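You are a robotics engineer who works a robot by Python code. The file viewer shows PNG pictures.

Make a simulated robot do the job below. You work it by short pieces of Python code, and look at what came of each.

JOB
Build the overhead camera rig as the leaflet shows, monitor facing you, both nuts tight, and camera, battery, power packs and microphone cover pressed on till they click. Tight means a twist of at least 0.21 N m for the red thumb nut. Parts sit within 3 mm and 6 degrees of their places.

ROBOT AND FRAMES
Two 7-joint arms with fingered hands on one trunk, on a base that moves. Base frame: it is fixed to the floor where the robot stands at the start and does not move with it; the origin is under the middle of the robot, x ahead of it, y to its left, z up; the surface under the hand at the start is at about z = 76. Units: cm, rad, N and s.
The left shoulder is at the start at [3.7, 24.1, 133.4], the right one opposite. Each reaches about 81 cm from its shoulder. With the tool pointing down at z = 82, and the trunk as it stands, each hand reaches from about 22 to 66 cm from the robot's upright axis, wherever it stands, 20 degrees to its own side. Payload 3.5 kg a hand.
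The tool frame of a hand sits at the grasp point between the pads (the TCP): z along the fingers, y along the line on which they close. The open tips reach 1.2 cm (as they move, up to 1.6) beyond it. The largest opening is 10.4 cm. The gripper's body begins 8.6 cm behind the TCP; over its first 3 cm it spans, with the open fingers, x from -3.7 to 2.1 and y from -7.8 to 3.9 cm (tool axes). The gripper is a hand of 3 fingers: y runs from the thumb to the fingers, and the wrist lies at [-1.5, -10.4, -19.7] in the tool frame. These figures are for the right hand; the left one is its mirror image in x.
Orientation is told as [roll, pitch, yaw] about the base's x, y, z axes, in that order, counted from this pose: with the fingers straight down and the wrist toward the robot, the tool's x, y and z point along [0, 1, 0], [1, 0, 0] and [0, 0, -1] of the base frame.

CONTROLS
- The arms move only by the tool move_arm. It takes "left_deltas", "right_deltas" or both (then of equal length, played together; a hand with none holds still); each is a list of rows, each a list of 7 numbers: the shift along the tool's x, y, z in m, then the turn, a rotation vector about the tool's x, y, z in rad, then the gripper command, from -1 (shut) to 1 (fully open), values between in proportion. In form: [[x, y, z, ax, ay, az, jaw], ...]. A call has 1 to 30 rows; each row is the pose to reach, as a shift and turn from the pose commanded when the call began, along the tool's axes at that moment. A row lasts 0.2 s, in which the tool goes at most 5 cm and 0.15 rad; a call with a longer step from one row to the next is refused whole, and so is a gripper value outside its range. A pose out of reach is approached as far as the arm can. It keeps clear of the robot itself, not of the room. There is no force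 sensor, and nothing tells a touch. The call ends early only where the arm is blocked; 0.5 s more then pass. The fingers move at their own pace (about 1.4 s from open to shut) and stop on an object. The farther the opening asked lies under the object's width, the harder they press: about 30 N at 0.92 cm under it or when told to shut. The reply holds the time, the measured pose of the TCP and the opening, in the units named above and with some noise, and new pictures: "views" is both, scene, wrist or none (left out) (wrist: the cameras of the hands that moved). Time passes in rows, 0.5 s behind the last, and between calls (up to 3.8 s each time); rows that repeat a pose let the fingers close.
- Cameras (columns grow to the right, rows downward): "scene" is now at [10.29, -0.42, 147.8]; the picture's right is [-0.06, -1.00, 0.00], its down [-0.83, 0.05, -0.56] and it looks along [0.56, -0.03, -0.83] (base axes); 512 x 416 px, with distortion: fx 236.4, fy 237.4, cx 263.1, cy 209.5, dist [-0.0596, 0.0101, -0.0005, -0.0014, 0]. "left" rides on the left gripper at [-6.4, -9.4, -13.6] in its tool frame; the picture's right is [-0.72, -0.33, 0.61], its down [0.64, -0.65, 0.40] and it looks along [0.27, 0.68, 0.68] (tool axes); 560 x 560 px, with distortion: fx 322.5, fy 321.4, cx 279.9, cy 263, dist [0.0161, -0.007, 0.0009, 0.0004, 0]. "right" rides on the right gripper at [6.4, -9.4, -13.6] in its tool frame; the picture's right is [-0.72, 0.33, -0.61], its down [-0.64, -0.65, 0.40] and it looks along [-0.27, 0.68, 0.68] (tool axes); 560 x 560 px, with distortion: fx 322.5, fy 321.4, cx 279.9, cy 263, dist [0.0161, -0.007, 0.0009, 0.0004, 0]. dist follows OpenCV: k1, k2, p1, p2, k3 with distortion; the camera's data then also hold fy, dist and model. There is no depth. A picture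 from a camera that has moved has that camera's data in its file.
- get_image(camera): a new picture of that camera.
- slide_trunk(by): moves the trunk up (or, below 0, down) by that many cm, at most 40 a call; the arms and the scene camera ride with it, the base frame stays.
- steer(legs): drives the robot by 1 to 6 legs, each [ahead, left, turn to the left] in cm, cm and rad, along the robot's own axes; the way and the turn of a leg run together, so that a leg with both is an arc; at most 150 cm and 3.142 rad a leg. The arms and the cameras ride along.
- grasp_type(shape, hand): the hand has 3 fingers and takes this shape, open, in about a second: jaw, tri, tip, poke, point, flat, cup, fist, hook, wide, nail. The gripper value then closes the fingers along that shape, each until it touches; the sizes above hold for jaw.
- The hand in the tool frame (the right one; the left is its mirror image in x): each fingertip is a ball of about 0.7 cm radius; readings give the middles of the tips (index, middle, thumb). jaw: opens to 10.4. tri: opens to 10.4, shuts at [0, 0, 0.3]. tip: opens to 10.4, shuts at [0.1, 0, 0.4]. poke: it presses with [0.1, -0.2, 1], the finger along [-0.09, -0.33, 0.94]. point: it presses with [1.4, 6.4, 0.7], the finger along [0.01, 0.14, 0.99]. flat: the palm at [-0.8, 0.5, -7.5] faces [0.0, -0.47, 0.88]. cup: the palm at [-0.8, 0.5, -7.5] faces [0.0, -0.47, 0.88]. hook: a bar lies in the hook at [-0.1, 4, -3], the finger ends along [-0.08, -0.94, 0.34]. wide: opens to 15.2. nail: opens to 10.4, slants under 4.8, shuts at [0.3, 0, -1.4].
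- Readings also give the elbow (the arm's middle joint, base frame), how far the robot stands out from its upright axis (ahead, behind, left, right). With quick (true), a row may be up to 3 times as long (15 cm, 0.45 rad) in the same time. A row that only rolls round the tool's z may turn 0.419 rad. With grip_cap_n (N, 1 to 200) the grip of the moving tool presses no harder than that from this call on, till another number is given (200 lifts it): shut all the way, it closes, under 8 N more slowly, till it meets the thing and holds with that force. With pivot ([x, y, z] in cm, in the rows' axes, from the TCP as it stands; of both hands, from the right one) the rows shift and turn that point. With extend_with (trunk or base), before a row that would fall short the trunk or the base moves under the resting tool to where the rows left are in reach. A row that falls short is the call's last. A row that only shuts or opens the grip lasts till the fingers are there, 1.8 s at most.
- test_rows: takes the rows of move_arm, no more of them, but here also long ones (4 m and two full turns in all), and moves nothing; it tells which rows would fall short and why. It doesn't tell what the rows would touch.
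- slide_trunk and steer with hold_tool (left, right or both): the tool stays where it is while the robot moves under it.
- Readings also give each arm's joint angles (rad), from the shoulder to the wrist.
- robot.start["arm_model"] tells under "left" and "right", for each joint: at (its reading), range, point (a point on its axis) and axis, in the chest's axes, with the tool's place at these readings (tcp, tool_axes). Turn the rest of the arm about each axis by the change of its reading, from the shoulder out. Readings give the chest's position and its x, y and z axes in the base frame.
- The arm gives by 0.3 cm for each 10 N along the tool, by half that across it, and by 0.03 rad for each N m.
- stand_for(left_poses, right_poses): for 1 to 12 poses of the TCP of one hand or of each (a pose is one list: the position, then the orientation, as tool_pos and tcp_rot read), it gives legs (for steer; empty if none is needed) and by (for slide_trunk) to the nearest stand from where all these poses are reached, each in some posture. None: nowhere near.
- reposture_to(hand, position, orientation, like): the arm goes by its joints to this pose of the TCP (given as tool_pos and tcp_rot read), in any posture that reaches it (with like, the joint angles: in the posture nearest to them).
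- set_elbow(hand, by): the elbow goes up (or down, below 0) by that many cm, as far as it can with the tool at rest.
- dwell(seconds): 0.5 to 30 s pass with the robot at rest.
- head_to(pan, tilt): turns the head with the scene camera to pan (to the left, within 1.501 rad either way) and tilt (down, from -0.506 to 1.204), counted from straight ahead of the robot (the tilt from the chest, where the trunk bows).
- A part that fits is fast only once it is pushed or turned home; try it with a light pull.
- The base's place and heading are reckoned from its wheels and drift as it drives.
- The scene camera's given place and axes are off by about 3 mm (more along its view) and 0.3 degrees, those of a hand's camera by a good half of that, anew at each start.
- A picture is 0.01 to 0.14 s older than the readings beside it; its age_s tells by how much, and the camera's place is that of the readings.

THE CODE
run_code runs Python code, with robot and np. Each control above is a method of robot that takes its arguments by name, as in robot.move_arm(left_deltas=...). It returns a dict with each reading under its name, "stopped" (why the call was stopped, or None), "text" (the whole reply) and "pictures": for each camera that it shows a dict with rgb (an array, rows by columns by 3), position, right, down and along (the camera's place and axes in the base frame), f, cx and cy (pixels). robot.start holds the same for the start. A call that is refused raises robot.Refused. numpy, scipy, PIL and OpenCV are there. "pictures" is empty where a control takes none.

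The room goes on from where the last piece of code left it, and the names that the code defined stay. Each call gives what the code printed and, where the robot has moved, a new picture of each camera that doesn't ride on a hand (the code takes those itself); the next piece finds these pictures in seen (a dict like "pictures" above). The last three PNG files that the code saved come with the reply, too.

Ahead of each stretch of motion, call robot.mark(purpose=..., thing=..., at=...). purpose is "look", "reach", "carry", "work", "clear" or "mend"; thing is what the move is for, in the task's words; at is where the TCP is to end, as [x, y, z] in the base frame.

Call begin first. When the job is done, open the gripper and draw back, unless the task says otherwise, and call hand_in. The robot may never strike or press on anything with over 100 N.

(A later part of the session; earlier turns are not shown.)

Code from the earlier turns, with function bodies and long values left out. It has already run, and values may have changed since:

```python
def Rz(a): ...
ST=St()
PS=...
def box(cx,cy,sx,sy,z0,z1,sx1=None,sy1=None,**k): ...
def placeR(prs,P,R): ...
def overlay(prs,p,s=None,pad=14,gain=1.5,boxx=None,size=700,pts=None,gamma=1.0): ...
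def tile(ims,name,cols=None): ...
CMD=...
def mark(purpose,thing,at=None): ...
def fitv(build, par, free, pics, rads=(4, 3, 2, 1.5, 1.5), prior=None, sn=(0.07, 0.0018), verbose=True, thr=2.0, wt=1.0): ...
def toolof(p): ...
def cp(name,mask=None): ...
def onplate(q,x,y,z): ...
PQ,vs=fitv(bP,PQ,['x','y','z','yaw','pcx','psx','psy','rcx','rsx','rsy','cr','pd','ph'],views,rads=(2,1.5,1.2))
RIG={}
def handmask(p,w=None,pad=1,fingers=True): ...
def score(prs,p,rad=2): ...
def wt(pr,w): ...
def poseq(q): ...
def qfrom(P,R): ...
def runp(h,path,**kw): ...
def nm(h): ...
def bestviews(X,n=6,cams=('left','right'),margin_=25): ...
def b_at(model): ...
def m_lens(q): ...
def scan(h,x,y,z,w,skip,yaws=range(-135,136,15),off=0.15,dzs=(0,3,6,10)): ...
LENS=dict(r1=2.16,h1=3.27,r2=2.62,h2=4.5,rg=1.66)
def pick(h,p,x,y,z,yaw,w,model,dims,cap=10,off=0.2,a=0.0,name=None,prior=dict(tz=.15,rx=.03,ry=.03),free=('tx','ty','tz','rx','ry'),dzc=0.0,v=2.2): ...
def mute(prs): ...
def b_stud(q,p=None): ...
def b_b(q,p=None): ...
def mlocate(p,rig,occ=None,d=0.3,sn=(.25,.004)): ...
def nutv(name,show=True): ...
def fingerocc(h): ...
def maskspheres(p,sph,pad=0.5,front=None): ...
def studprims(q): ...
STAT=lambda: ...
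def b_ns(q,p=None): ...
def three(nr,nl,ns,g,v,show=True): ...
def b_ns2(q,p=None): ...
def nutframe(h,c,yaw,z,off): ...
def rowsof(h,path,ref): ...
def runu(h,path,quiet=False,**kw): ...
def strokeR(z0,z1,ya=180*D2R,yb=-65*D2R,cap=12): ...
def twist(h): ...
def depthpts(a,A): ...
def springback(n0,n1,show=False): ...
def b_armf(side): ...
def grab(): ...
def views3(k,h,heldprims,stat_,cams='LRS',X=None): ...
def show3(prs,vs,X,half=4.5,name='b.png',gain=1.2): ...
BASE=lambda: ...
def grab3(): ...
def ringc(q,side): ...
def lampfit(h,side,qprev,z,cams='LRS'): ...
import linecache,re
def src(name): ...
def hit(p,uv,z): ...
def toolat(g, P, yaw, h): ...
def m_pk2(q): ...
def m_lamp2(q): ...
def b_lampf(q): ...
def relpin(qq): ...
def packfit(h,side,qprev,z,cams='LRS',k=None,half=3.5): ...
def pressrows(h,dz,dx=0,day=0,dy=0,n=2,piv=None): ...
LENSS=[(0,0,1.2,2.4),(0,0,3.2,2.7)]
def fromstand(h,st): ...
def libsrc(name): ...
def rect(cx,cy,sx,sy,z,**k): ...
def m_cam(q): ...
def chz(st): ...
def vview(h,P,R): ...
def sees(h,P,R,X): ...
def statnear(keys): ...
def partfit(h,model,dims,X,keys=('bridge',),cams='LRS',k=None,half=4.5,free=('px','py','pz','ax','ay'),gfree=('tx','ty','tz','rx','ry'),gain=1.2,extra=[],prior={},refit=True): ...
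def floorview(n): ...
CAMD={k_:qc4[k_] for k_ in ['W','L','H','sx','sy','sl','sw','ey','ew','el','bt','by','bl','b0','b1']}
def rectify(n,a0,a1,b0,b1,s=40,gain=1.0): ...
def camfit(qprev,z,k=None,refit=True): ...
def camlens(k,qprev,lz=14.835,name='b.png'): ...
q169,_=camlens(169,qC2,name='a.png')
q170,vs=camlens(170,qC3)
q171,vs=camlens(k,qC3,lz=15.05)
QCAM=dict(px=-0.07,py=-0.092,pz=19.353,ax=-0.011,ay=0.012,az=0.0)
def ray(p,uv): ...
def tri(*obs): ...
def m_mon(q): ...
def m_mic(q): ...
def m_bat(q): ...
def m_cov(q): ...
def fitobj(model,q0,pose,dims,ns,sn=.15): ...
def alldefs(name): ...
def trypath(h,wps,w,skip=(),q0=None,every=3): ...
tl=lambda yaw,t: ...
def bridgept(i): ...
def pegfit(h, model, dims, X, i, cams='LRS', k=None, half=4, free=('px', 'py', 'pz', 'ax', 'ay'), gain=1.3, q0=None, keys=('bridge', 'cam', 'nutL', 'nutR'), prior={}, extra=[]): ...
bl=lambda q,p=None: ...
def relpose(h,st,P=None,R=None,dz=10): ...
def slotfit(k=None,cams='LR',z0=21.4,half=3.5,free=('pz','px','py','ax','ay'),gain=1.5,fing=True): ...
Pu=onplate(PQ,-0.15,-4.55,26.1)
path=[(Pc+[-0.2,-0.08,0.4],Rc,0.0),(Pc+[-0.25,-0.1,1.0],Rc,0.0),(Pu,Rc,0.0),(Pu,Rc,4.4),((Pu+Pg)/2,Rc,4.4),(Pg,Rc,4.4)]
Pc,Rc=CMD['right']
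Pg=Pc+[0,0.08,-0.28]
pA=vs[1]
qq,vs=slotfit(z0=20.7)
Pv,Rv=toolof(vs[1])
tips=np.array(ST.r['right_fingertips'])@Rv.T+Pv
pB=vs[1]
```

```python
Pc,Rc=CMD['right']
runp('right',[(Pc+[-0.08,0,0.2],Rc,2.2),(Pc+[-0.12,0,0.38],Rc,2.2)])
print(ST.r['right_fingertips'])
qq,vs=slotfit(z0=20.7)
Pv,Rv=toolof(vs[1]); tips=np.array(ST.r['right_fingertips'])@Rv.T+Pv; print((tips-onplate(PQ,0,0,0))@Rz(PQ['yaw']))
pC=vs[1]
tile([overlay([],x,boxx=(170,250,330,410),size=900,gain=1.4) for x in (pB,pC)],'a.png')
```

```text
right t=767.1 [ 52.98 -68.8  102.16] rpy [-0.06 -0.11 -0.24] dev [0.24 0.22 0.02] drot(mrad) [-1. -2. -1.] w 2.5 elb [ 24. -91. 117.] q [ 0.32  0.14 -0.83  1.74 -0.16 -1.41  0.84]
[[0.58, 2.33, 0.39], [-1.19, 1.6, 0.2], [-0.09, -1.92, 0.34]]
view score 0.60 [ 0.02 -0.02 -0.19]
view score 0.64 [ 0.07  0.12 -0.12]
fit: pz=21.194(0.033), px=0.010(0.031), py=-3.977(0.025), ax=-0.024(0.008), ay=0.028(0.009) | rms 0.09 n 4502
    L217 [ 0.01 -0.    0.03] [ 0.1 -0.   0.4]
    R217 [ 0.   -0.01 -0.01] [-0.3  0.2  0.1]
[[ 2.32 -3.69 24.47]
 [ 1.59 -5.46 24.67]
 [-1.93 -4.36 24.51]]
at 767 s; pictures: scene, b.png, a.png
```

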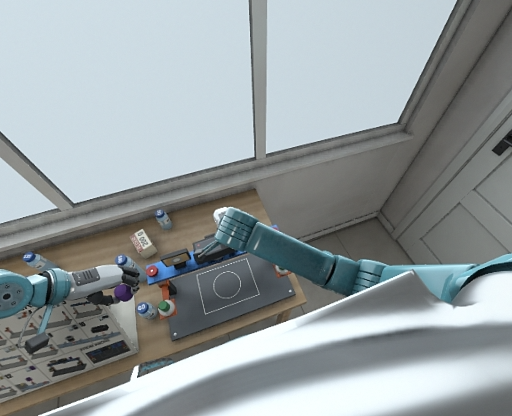

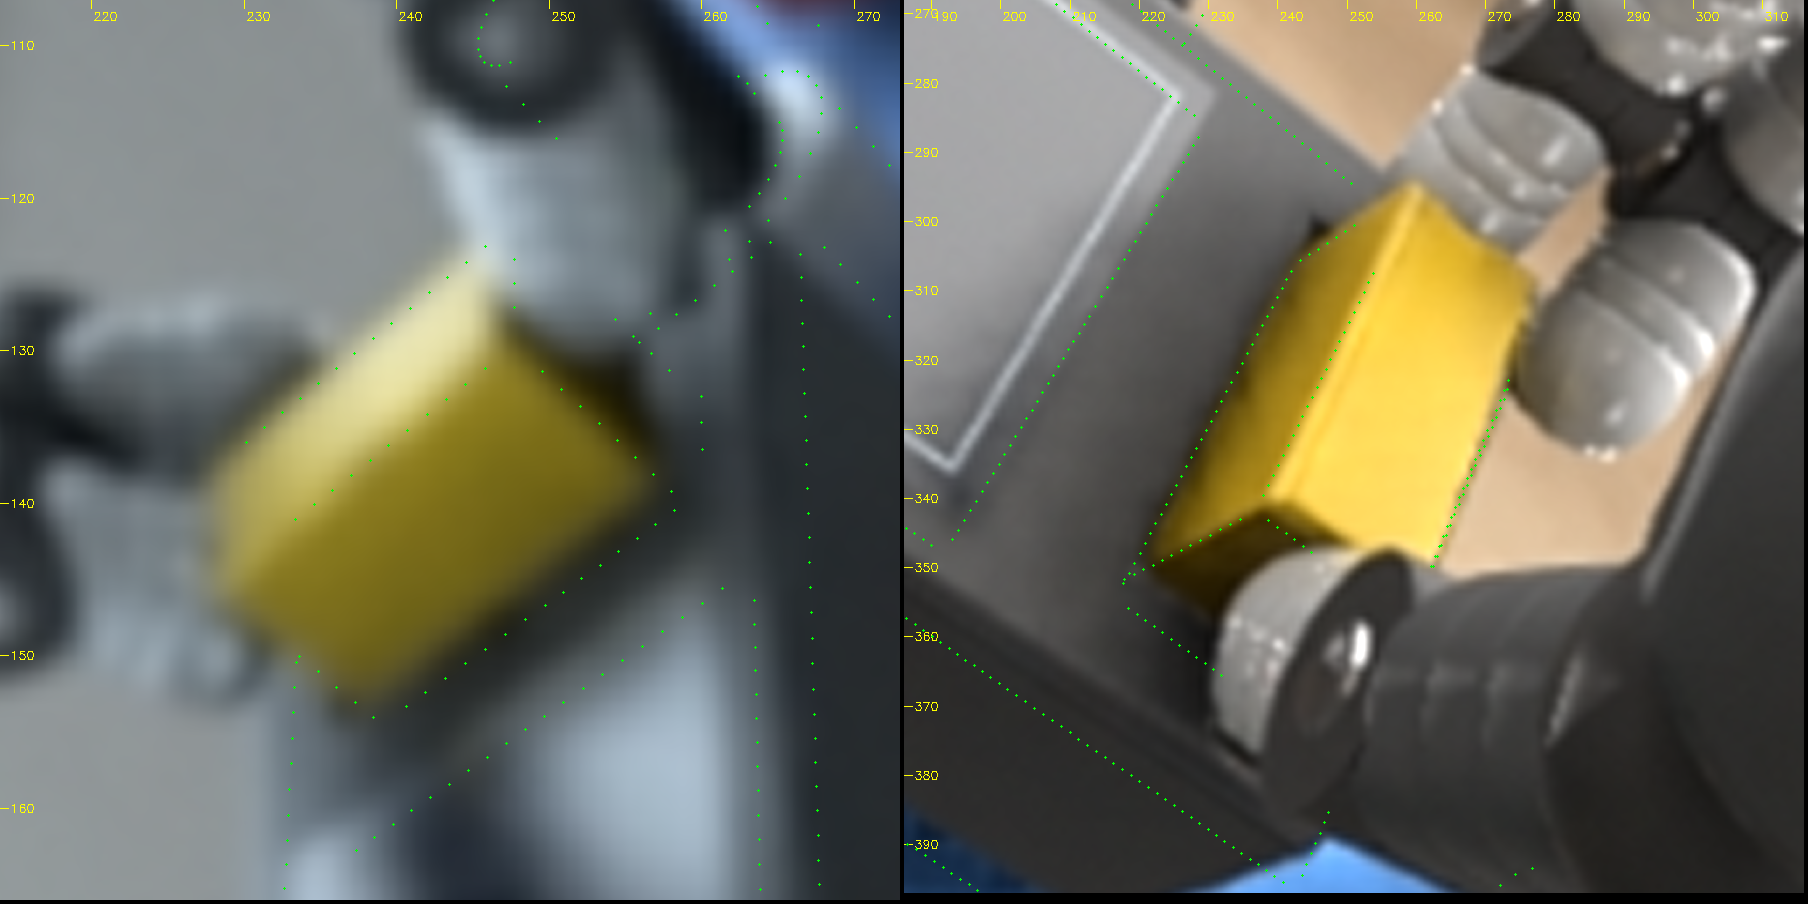

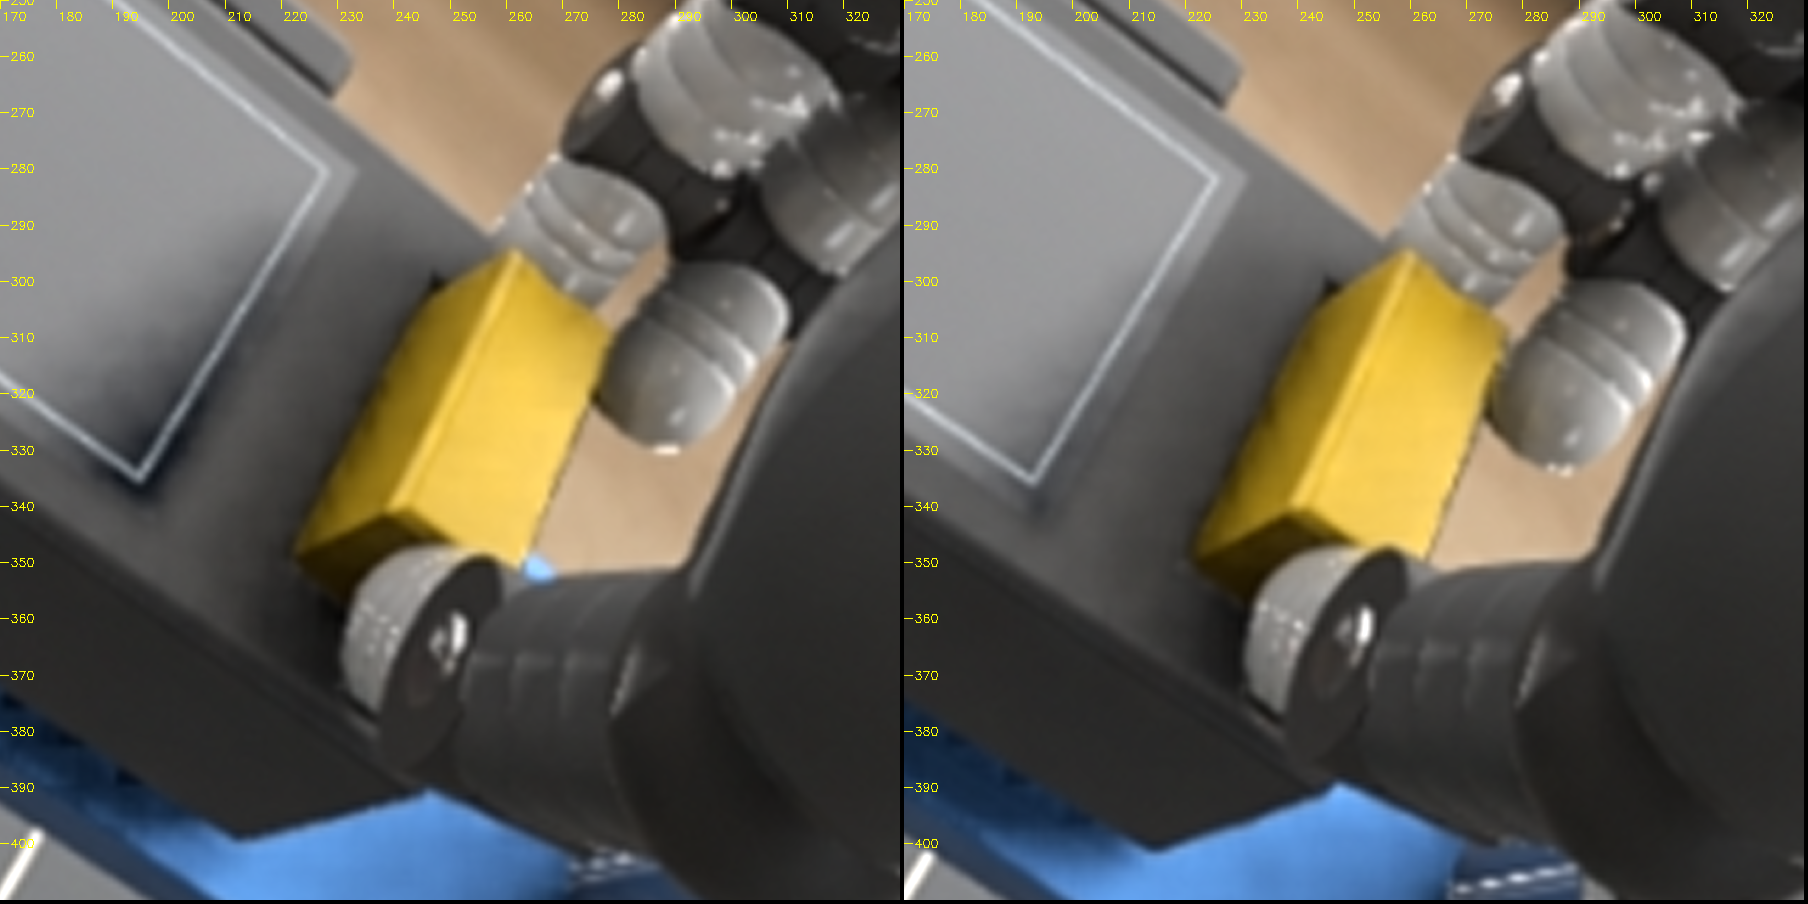

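```python
def camfit(k=None,cams='LR',q0=None,half=8,gain=1.5,free=('px','py','pz','ax','ay','az'),bat=True,h='right'):
    k=k or grab3()
    st=statnear(('bridge','mic','mon','nutR','nutL'))
    q0=dict(q0 or QCAM,bz=1.33)
    def mdl(q): 
        o=m_cam(CAMD)
        if bat: o=o+[box(CAMD['sx'],CAMD['sy'],3.2,1.44,q['bz'],q['bz']+3.59)]
        return placeR(o,*poseq(q))
    X=onplate(PQ,0,0,21.5)
    vs=views3(k,h,mdl(q0),st,X=X,cams=cams)
    for i,c in enumerate(cams):
        if c!='S': 
            handmask(vs[i])
            if c!=h[0].upper(): maskspheres(vs[i],fingerocc(h),front=X)
    bl=lambda q,p=None: st+[wt(x,2*getattr(x,'wt',1)) for x in mdl(q)]
    qq,vs=fitv(bl,q0,list(free)+(['bz'] if bat else []),vs,rads=(6,4,3,2,1.5,1.2),sn=(.1,.002),wt=.3,prior=dict(ax=.1,ay=.1,az=.05))
    show3(bl(qq),vs,X,half=half,gain=gain); return qq,vs
qc,vs=camfit(k=215); qc,vs=camfit(k=216)
qc,vs=camfit(q0=dict(QCAM,pz=19.55,ax=-0.04))
k=grab3()
tile([cp('R%d'%k)['rgb'],cp('L%d'%k)['rgb']],'a.png')
```

```text
view score 0.65 [ 0.19 -0.03 -0.06]
view score 0.83 [ 0.33  0.11 -0.26]
fit: px=-0.054(0.010), py=-0.095(0.011), pz=19.248(0.016), ax=0.006(0.003), ay=0.028(0.002), az=0.005(0.002), bz=1.352(0.017) | rms 0.11 n 4616
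    L215 [-0.05  0.04  0.08] [ 0.6  1.5 -1. ]
    R215 [ 0.04  0.02 -0.04] [ 1.  -0.1  0.6]
view score 0.64 [-0.19 -0.04 -0.32]
view score 0.80 [-0.12  0.07 -0.27]
fit: px=-0.042(0.010), py=-0.081(0.012), pz=19.245(0.017), ax=0.011(0.003), ay=0.032(0.002), az=0.008(0.002), bz=1.433(0.021) | rms 0.10 n 4576
    L216 [-0.01  0.02  0.04] [ 0.3  0.4 -0.3]
    R216 [-0.05 -0.02  0.04] [-0.9  0.5 -0.6]
view score 0.65 [ 0.03 -0.02 -0.18]
view score 0.82 [ 0.09  0.15 -0.13]
fit: px=-0.035(0.010), py=-0.090(0.011), pz=19.544(0.017), ax=-0.031(0.003), ay=0.052(0.002), az=0.019(0.002), bz=1.558(0.019) | rms 0.10 n 4593
    L218 [-0.02  0.02  0.01] [ 0.2  0.4 -0.3]
    R218 [ 0.01  0.   -0.02] [0.1 0.1 0.2]
at 767 s; pictures: b.png, a.png
```

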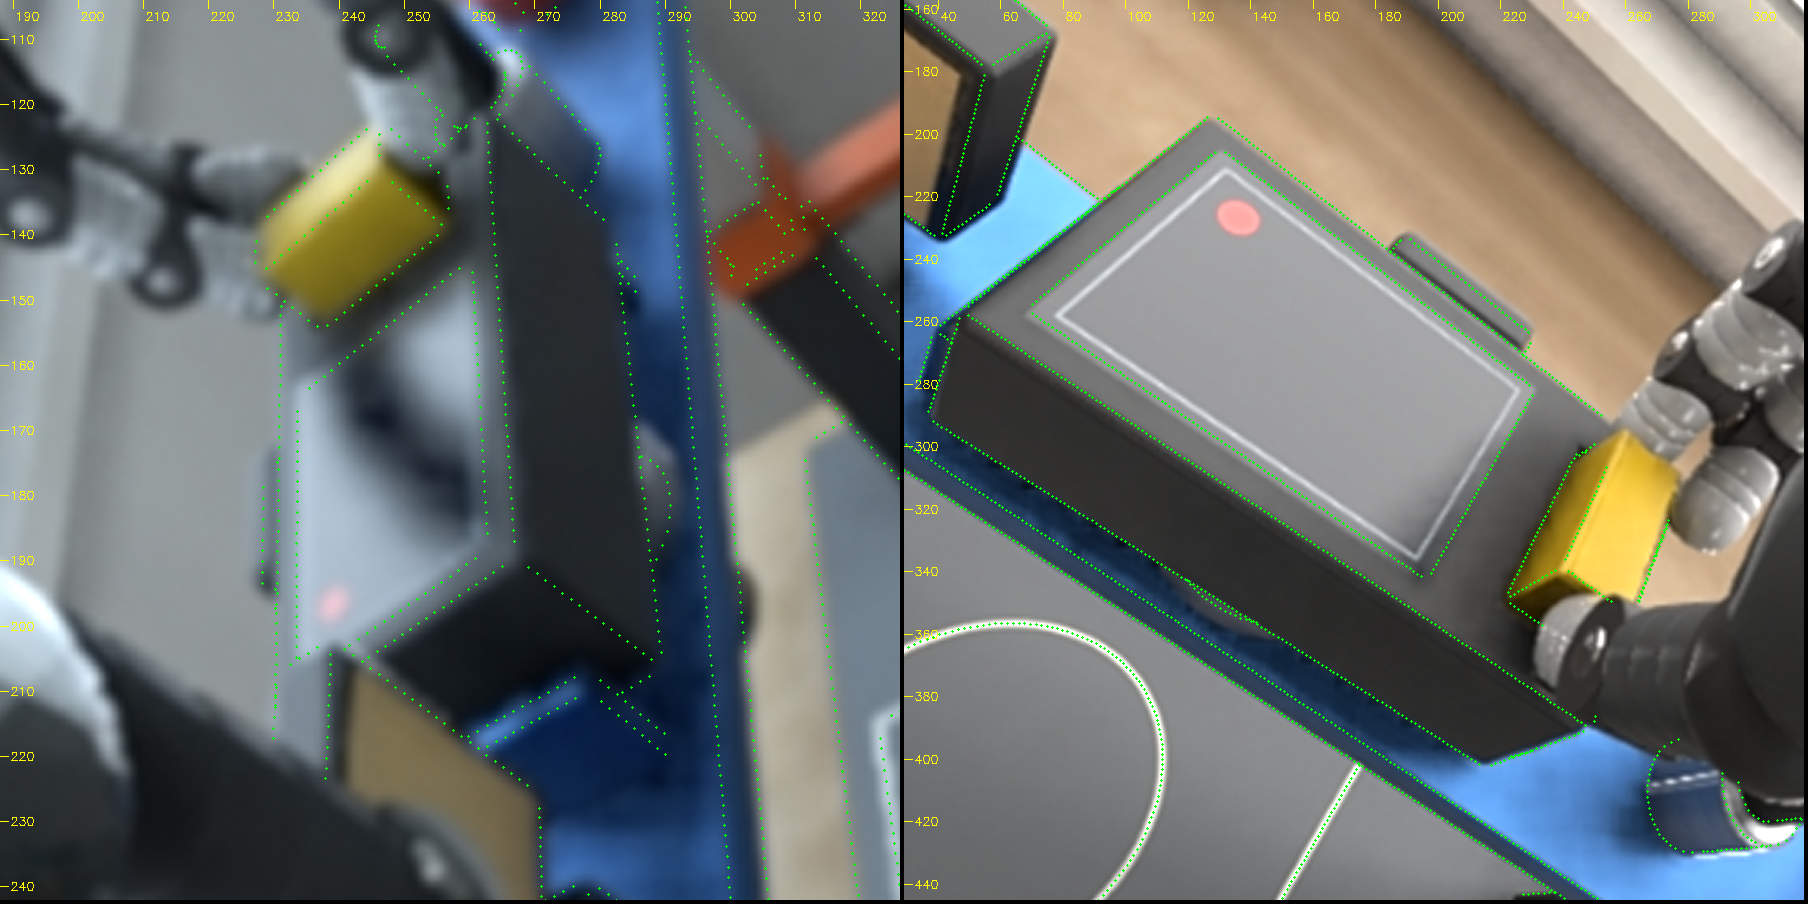

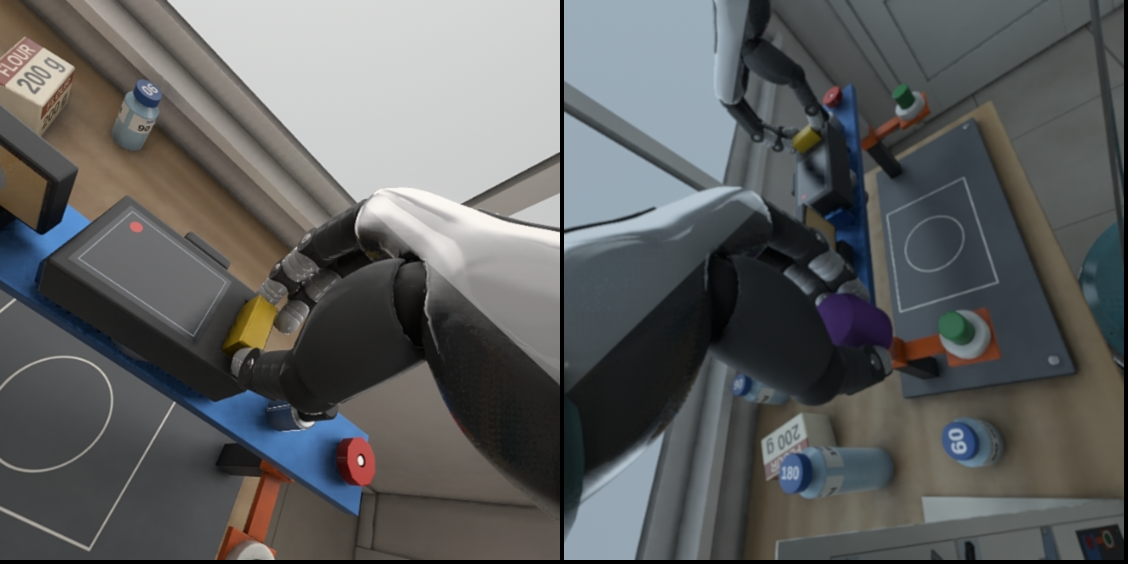

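```python
ims=[]
for kk in (214,216,218):
    ims.append(overlay([],cp('L%d'%kk),boxx=(220,100,340,240),size=640,gain=2.2))
tile(ims,'a.png')
ims=[]
for kk in (214,216,218):
    ims.append(overlay([],cp('R%d'%kk),boxx=(20,240,260,440),size=640,gain=2.2))
tile(ims,'b.png')
import os,glob
print(sorted(glob.glob('*.png'))[:80]); print(os.getcwd())
print(alldefs('m_lens')[-1] if alldefs('m_lens') else None); 
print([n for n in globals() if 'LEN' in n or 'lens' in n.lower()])
```

```text
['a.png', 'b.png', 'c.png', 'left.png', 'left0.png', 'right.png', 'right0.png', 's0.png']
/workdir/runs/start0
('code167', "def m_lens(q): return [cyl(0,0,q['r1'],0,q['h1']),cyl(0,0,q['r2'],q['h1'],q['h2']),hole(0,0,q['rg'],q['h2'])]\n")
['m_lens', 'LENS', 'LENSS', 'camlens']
at 767 s; pictures: a.png, b.png
```

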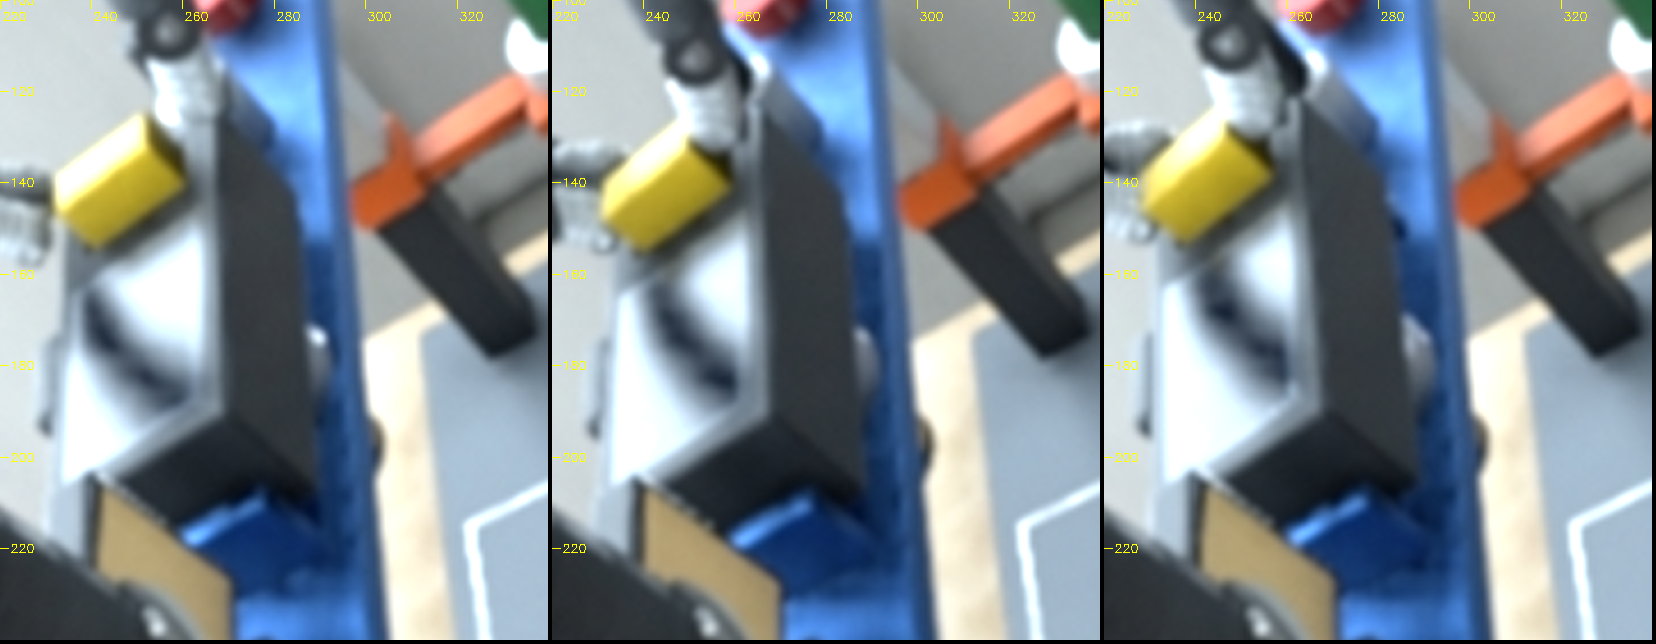

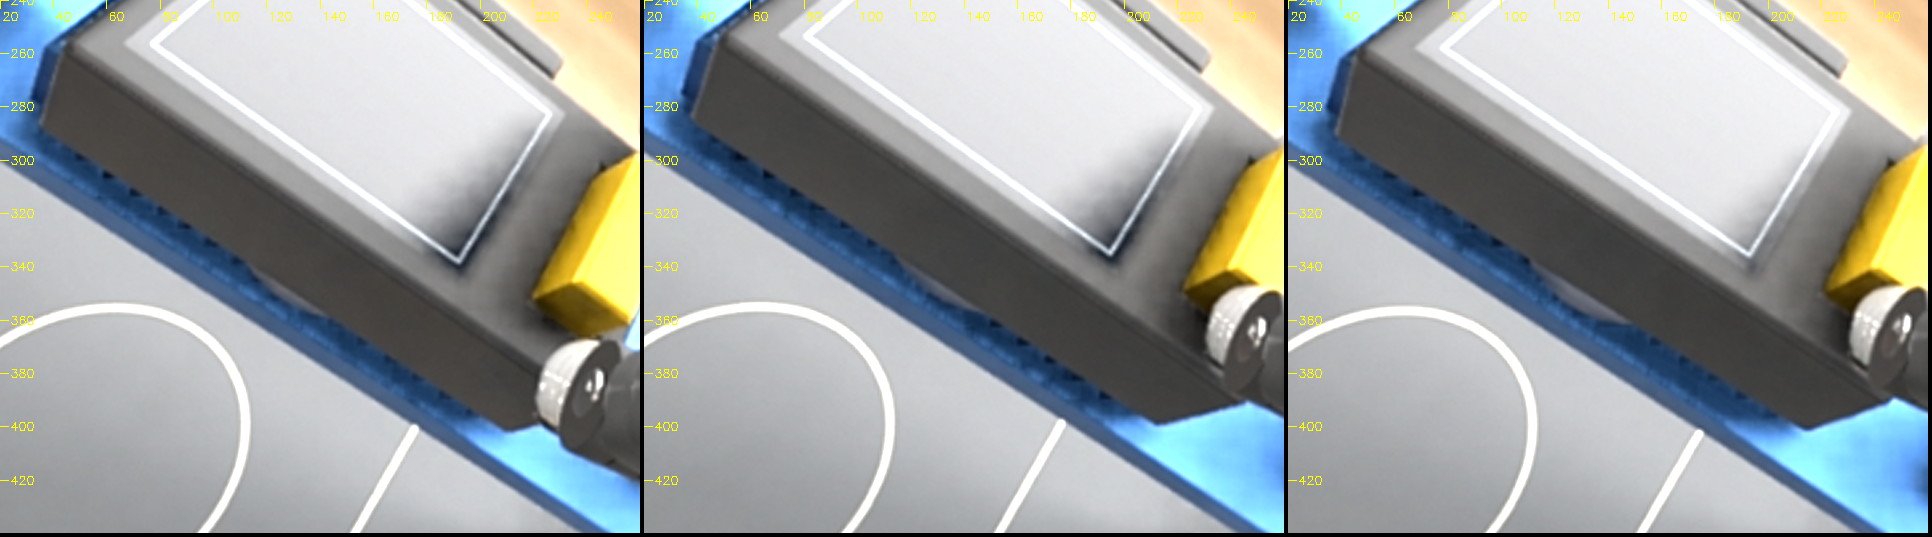

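```python
print(alldefs('camlens')[-1]); print(LENS,LENSS)
for i,x in enumerate(RIG['bridge']):
    V=(x.V-onplate(PQ,0,0,0))@Rz(PQ['yaw']); print(i,np.round(V.min(0),2),np.round(V.max(0),2))
for r in ST.log:
    t=r.get('time_s',0)
    if 632<=t<=649 and 'left_tool_pos' in r:
        print(t,r['left_tool_pos'],r['left_tcp_rot'],r['left_width'],'|',r['right_tool_pos'],r['right_tcp_rot'],r['right_width'])
print(alldefs('alldefs'))
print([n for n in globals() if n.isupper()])
```

```text
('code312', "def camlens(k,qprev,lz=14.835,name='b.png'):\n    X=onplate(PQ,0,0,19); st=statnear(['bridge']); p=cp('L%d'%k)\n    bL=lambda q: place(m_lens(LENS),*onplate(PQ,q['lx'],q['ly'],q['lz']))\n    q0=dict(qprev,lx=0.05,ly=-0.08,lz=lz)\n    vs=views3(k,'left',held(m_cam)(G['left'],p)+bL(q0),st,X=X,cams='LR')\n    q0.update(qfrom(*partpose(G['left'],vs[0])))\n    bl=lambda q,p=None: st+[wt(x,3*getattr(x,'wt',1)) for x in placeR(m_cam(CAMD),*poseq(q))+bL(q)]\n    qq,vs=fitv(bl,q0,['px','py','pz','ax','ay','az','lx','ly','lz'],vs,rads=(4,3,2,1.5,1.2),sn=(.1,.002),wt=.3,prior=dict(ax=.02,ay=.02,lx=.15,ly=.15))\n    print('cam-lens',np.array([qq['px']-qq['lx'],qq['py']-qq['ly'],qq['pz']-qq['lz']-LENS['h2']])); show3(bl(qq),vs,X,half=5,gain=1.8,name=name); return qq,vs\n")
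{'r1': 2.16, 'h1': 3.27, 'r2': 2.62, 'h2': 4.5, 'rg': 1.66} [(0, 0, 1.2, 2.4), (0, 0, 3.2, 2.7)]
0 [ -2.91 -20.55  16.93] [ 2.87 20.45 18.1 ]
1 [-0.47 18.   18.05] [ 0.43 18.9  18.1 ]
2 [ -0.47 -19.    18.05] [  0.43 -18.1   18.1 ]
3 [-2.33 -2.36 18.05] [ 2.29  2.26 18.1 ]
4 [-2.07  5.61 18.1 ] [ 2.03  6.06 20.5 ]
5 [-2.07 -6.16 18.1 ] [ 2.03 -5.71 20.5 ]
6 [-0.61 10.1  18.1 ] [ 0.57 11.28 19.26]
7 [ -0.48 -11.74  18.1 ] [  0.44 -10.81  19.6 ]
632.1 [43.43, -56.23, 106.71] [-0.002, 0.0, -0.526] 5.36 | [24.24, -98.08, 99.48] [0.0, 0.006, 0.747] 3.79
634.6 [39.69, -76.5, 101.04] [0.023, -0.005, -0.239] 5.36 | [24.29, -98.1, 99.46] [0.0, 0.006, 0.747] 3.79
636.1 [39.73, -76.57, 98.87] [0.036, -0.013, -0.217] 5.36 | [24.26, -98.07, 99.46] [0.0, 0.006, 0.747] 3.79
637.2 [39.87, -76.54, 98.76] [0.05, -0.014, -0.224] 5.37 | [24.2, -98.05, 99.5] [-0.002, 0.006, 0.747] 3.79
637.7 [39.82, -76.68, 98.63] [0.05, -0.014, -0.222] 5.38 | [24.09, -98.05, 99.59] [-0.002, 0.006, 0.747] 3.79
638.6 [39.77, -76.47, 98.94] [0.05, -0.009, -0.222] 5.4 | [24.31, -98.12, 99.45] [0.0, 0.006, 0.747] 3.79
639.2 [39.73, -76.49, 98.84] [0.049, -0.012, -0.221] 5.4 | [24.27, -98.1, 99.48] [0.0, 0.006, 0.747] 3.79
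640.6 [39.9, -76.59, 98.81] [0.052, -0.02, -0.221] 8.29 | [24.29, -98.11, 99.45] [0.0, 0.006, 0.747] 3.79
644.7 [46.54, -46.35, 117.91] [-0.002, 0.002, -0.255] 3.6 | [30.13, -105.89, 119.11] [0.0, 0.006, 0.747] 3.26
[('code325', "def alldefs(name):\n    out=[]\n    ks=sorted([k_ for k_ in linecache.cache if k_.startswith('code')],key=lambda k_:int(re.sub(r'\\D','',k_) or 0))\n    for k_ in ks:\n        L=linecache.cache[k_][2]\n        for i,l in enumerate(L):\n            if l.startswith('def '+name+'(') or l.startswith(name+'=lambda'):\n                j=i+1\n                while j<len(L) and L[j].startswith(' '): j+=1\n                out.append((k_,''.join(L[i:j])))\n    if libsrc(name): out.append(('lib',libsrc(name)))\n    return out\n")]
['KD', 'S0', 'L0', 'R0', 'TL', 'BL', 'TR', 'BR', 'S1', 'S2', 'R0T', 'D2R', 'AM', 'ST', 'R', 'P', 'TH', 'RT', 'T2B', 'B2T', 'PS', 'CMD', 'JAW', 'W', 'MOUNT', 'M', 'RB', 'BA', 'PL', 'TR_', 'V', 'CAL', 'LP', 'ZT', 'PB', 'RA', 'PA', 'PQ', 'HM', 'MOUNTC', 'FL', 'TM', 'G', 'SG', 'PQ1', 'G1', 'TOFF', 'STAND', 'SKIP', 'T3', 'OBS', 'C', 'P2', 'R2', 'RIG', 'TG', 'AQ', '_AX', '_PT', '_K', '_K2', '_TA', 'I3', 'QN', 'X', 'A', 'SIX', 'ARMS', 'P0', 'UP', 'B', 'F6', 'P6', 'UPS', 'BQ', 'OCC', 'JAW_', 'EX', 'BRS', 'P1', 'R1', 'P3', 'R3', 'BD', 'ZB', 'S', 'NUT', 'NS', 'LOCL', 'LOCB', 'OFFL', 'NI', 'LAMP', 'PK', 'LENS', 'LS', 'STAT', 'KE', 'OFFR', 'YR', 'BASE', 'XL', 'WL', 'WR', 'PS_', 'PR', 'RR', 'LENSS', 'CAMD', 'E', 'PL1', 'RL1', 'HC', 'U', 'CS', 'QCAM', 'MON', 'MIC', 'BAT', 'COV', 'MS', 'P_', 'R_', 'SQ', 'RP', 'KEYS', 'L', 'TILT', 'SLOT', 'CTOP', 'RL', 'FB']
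at 767 s; pictures: none, as the robot has not moved
```

```python
ks=sorted([k_ for k_ in linecache.cache if k_.startswith('code')],key=lambda k_:int(re.sub(r'\D','',k_) or 0))
print(len(ks),ks[-1])
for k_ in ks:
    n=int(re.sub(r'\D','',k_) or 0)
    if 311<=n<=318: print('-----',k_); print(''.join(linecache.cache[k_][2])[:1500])
print(type(PS), list(PS.keys())[:400] if isinstance(PS,dict) else None)
print(alldefs('cp')[-1])
```

```text
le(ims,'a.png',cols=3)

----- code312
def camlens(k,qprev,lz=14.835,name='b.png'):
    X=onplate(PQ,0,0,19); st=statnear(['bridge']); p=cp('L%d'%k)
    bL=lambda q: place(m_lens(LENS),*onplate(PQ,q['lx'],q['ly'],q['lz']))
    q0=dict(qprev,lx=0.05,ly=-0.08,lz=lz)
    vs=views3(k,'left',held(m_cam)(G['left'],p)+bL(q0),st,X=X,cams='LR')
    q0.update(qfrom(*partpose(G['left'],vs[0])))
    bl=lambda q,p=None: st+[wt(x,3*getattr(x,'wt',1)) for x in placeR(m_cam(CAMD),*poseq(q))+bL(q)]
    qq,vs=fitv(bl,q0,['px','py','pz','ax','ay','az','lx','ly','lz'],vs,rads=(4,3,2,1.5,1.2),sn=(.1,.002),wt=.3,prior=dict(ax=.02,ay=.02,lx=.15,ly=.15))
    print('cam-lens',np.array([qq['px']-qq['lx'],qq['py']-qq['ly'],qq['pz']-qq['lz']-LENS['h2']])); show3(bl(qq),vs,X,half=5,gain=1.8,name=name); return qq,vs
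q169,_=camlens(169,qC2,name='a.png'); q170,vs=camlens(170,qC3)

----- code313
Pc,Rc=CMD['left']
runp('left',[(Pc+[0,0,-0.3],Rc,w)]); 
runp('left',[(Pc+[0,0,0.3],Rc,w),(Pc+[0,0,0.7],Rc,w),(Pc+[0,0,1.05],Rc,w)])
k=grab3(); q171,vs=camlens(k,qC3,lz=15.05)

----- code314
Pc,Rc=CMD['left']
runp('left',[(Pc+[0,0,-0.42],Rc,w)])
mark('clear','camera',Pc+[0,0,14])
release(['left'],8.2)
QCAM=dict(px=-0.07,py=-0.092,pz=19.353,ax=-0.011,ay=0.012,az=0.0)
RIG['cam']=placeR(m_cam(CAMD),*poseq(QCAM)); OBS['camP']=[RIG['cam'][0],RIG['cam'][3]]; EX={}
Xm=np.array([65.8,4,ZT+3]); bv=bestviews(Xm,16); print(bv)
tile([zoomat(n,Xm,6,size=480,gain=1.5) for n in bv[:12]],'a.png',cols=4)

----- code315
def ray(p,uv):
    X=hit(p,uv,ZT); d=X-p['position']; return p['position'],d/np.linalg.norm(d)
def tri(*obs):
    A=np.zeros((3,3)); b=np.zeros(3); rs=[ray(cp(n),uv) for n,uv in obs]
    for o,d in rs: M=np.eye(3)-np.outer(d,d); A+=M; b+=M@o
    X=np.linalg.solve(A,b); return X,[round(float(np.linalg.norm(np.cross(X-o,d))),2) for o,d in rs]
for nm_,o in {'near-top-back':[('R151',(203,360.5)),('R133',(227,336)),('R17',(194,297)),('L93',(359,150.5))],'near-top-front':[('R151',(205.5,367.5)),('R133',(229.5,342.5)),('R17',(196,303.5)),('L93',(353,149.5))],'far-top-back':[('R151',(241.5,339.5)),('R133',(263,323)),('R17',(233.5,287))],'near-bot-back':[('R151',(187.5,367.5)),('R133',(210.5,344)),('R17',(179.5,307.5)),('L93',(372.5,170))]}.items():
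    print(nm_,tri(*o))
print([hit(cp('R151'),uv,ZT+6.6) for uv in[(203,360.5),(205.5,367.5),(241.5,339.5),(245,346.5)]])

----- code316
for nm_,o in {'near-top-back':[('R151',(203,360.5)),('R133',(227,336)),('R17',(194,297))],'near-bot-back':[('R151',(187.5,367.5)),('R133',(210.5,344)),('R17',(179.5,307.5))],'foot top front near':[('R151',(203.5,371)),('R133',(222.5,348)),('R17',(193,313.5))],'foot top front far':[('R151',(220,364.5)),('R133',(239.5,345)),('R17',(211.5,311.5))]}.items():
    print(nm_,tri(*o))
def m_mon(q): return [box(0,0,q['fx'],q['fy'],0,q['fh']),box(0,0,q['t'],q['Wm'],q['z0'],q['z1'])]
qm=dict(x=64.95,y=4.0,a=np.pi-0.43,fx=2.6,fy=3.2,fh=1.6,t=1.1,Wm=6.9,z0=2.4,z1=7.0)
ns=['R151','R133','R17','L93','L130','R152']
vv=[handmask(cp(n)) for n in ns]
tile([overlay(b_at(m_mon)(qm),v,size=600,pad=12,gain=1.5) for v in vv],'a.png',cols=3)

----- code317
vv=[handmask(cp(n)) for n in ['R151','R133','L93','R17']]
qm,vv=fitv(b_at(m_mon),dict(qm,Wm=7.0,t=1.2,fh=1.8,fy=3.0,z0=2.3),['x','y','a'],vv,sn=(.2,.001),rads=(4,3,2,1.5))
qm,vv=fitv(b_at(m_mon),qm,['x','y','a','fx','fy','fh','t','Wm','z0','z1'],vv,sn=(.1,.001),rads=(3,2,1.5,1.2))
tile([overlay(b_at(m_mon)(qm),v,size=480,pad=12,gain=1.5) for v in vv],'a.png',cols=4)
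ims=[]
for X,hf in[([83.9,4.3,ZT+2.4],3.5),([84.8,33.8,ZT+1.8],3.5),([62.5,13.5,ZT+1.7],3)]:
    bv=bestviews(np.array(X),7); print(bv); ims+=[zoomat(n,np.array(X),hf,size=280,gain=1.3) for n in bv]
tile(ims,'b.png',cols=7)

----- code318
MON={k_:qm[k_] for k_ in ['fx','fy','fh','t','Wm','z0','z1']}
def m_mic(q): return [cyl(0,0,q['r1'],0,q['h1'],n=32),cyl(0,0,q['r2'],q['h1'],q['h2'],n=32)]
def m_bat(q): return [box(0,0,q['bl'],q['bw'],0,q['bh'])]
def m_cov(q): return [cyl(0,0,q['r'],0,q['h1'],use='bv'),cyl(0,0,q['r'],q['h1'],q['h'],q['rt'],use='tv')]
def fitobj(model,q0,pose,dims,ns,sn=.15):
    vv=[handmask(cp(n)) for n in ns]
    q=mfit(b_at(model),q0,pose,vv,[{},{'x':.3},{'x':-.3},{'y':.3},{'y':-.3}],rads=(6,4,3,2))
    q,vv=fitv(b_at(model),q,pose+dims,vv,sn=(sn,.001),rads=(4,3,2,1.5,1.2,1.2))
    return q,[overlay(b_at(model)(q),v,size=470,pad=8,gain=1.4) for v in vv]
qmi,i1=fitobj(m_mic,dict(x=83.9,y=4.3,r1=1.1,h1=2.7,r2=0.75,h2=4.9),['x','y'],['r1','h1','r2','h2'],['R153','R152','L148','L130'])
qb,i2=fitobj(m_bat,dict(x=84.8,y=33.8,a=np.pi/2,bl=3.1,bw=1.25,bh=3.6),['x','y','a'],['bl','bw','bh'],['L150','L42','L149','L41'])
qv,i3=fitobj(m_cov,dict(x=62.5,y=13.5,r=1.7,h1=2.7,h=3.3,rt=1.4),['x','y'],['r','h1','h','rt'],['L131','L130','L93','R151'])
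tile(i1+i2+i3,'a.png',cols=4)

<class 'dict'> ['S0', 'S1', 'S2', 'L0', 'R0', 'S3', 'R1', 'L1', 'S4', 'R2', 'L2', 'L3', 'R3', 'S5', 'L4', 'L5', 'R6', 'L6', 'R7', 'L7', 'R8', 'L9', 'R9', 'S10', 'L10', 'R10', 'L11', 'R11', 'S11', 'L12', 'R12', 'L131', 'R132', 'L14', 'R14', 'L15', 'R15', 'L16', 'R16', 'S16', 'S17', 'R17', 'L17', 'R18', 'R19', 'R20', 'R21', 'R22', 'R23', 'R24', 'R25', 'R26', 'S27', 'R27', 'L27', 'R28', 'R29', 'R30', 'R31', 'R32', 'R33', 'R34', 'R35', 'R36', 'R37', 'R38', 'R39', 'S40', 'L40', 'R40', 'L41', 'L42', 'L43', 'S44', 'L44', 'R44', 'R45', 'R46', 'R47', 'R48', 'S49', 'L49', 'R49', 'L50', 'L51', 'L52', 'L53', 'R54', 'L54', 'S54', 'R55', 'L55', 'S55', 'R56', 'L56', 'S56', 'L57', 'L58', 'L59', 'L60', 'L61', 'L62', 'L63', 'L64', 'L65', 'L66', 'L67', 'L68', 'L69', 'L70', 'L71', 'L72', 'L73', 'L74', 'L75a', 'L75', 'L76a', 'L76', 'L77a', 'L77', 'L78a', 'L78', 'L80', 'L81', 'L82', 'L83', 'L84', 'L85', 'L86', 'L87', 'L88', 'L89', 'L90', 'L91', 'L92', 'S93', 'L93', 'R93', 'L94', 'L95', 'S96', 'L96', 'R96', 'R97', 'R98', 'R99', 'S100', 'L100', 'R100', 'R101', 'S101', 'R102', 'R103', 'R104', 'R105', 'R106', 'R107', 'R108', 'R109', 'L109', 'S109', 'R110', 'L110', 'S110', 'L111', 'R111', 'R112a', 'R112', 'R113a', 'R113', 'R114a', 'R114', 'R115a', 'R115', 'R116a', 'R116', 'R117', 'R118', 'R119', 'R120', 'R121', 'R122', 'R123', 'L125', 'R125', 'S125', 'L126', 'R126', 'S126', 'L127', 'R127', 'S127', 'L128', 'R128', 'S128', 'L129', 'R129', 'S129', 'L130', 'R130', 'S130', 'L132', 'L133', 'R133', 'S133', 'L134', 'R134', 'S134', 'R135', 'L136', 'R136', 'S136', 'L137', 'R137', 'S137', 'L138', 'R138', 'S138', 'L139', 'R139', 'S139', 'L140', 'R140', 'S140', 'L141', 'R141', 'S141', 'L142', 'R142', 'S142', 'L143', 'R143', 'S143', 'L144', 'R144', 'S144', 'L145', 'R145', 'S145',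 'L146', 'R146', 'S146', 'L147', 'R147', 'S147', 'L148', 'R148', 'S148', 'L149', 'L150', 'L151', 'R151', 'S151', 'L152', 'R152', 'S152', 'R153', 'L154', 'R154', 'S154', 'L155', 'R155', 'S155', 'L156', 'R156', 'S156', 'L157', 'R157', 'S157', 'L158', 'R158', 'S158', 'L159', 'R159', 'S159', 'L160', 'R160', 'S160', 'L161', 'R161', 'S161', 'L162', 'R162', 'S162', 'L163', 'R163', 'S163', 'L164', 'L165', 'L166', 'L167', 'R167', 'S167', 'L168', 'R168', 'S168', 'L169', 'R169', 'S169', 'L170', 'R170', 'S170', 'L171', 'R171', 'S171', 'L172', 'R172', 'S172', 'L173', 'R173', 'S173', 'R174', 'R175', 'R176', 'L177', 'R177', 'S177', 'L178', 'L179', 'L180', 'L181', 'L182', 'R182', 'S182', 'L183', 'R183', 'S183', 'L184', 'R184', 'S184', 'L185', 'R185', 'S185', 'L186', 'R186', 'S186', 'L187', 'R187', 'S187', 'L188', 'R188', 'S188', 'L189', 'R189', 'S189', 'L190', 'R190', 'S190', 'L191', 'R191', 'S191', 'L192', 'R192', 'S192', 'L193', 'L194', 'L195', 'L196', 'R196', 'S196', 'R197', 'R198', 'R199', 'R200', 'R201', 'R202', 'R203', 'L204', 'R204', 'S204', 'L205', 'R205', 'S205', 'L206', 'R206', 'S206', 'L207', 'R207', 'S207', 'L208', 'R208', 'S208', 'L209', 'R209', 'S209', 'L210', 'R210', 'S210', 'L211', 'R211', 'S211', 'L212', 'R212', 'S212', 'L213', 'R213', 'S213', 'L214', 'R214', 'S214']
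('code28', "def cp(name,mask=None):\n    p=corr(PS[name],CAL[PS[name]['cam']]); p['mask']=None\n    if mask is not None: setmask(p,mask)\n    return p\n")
at 767 s; pictures: none, as the robot has not moved
```

```python
import io,contextlib
def camonly(k,cams='LR',q0=None,free=('px','py','pz','ax','ay','az'),keys=('bridge','nutR','nutL'),show=False,occ=None):
    st=statnear(keys); q0=dict(q0 or QCAM); X=onplate(PQ,0,0,21.5)
    mdl=lambda q: placeR(m_cam(CAMD),*poseq(q))
    vs=[]
    with contextlib.redirect_stdout(io.StringIO()):
        for c in cams:
            p=handmask(cp(c+str(k))); vs.append(mlocate(p,st,mdl(q0)))
        bl=lambda q,p=None: st+[wt(x,2*getattr(x,'wt',1)) for x in mdl(q)]
        qq,vs=fitv(bl,q0,list(free),vs,rads=(5,4,3,2,1.5,1.2),sn=(.1,.002),wt=.3,prior=dict(ax=.1,ay=.1,az=.05))
    print(k,{a:round(qq[a],3) for a in free},'score %.2f'%np.mean([score(mdl(qq),v) for v in vs]))
    if show: show3(bl(qq),vs,X,half=8,gain=1.6)
    return qq,vs
for kk in (205,207,208,210,211,212,213,214,215,216,217): camonly(kk)
print(q169,q170,q171,sep='\n')
```

```text
205 {'px': -0.051, 'py': -0.047, 'pz': 19.234, 'ax': 0.001, 'ay': 0.03, 'az': 0.004} score 0.40
207 {'px': -0.049, 'py': -0.073, 'pz': 19.268, 'ax': -0.015, 'ay': 0.026, 'az': -0.003} score 0.37
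208 {'px': -0.036, 'py': -0.065, 'pz': 19.245, 'ax': -0.009, 'ay': 0.025, 'az': -0.001} score 0.39
210 {'px': -0.045, 'py': -0.064, 'pz': 19.198, 'ax': 0.009, 'ay': 0.031, 'az': 0.007} score 0.40
211 {'px': -0.043, 'py': -0.045, 'pz': 19.194, 'ax': 0.019, 'ay': 0.031, 'az': 0.01} score 0.37
212 {'px': -0.043, 'py': -0.044, 'pz': 19.181, 'ax': 0.017, 'ay': 0.032, 'az': 0.01} score 0.37
213 {'px': -0.039, 'py': -0.046, 'pz': 19.192, 'ax': 0.018, 'ay': 0.034, 'az': 0.01} score 0.38
214 {'px': -0.044, 'py': -0.054, 'pz': 19.231, 'ax': 0.02, 'ay': 0.029, 'az': 0.011} score 0.40
215 {'px': -0.05, 'py': -0.057, 'pz': 19.231, 'ax': 0.018, 'ay': 0.029, 'az': 0.01} score 0.38
216 {'px': -0.032, 'py': -0.059, 'pz': 19.216, 'ax': 0.015, 'ay': 0.033, 'az': 0.01} score 0.39
217 {'px': -0.031, 'py': -0.086, 'pz': 19.527, 'ax': -0.033, 'ay': 0.052, 'az': 0.019} score 0.42
{'px': -0.01076070748497275, 'py': -0.12223925934713767, 'pz': 19.463671451683634, 'ax': -0.012181342753350196, 'ay': 0.0031811977581736968, 'az': 0.003586254676043355, 'lx': 0.02761639385860995, 'ly': -0.05078543810919202, 'lz': 14.870031428204932}
{'px': -0.06564147865491453, 'py': -0.09114790312926854, 'pz': 19.351094014220802, 'ax': -0.011270464110775964, 'ay': 0.014129576326125036, 'az': -0.00019139854773772251, 'lx': 0.01809364094807528, 'ly': -0.07805556877042963, 'lz': 14.884978731283152}
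{'px': -0.07229916788206621, 'py': -0.09321721802503315, 'pz': 19.356615950755174, 'ax': -0.010890582111619024, 'ay': 0.011049301091087869, 'az': -0.000516544168983287, 'lx': 0.020054320517103968, 'ly': -0.08492545729962128, 'lz': 14.882574879147404}
at 767 s; pictures: none, as the robot has not moved
```

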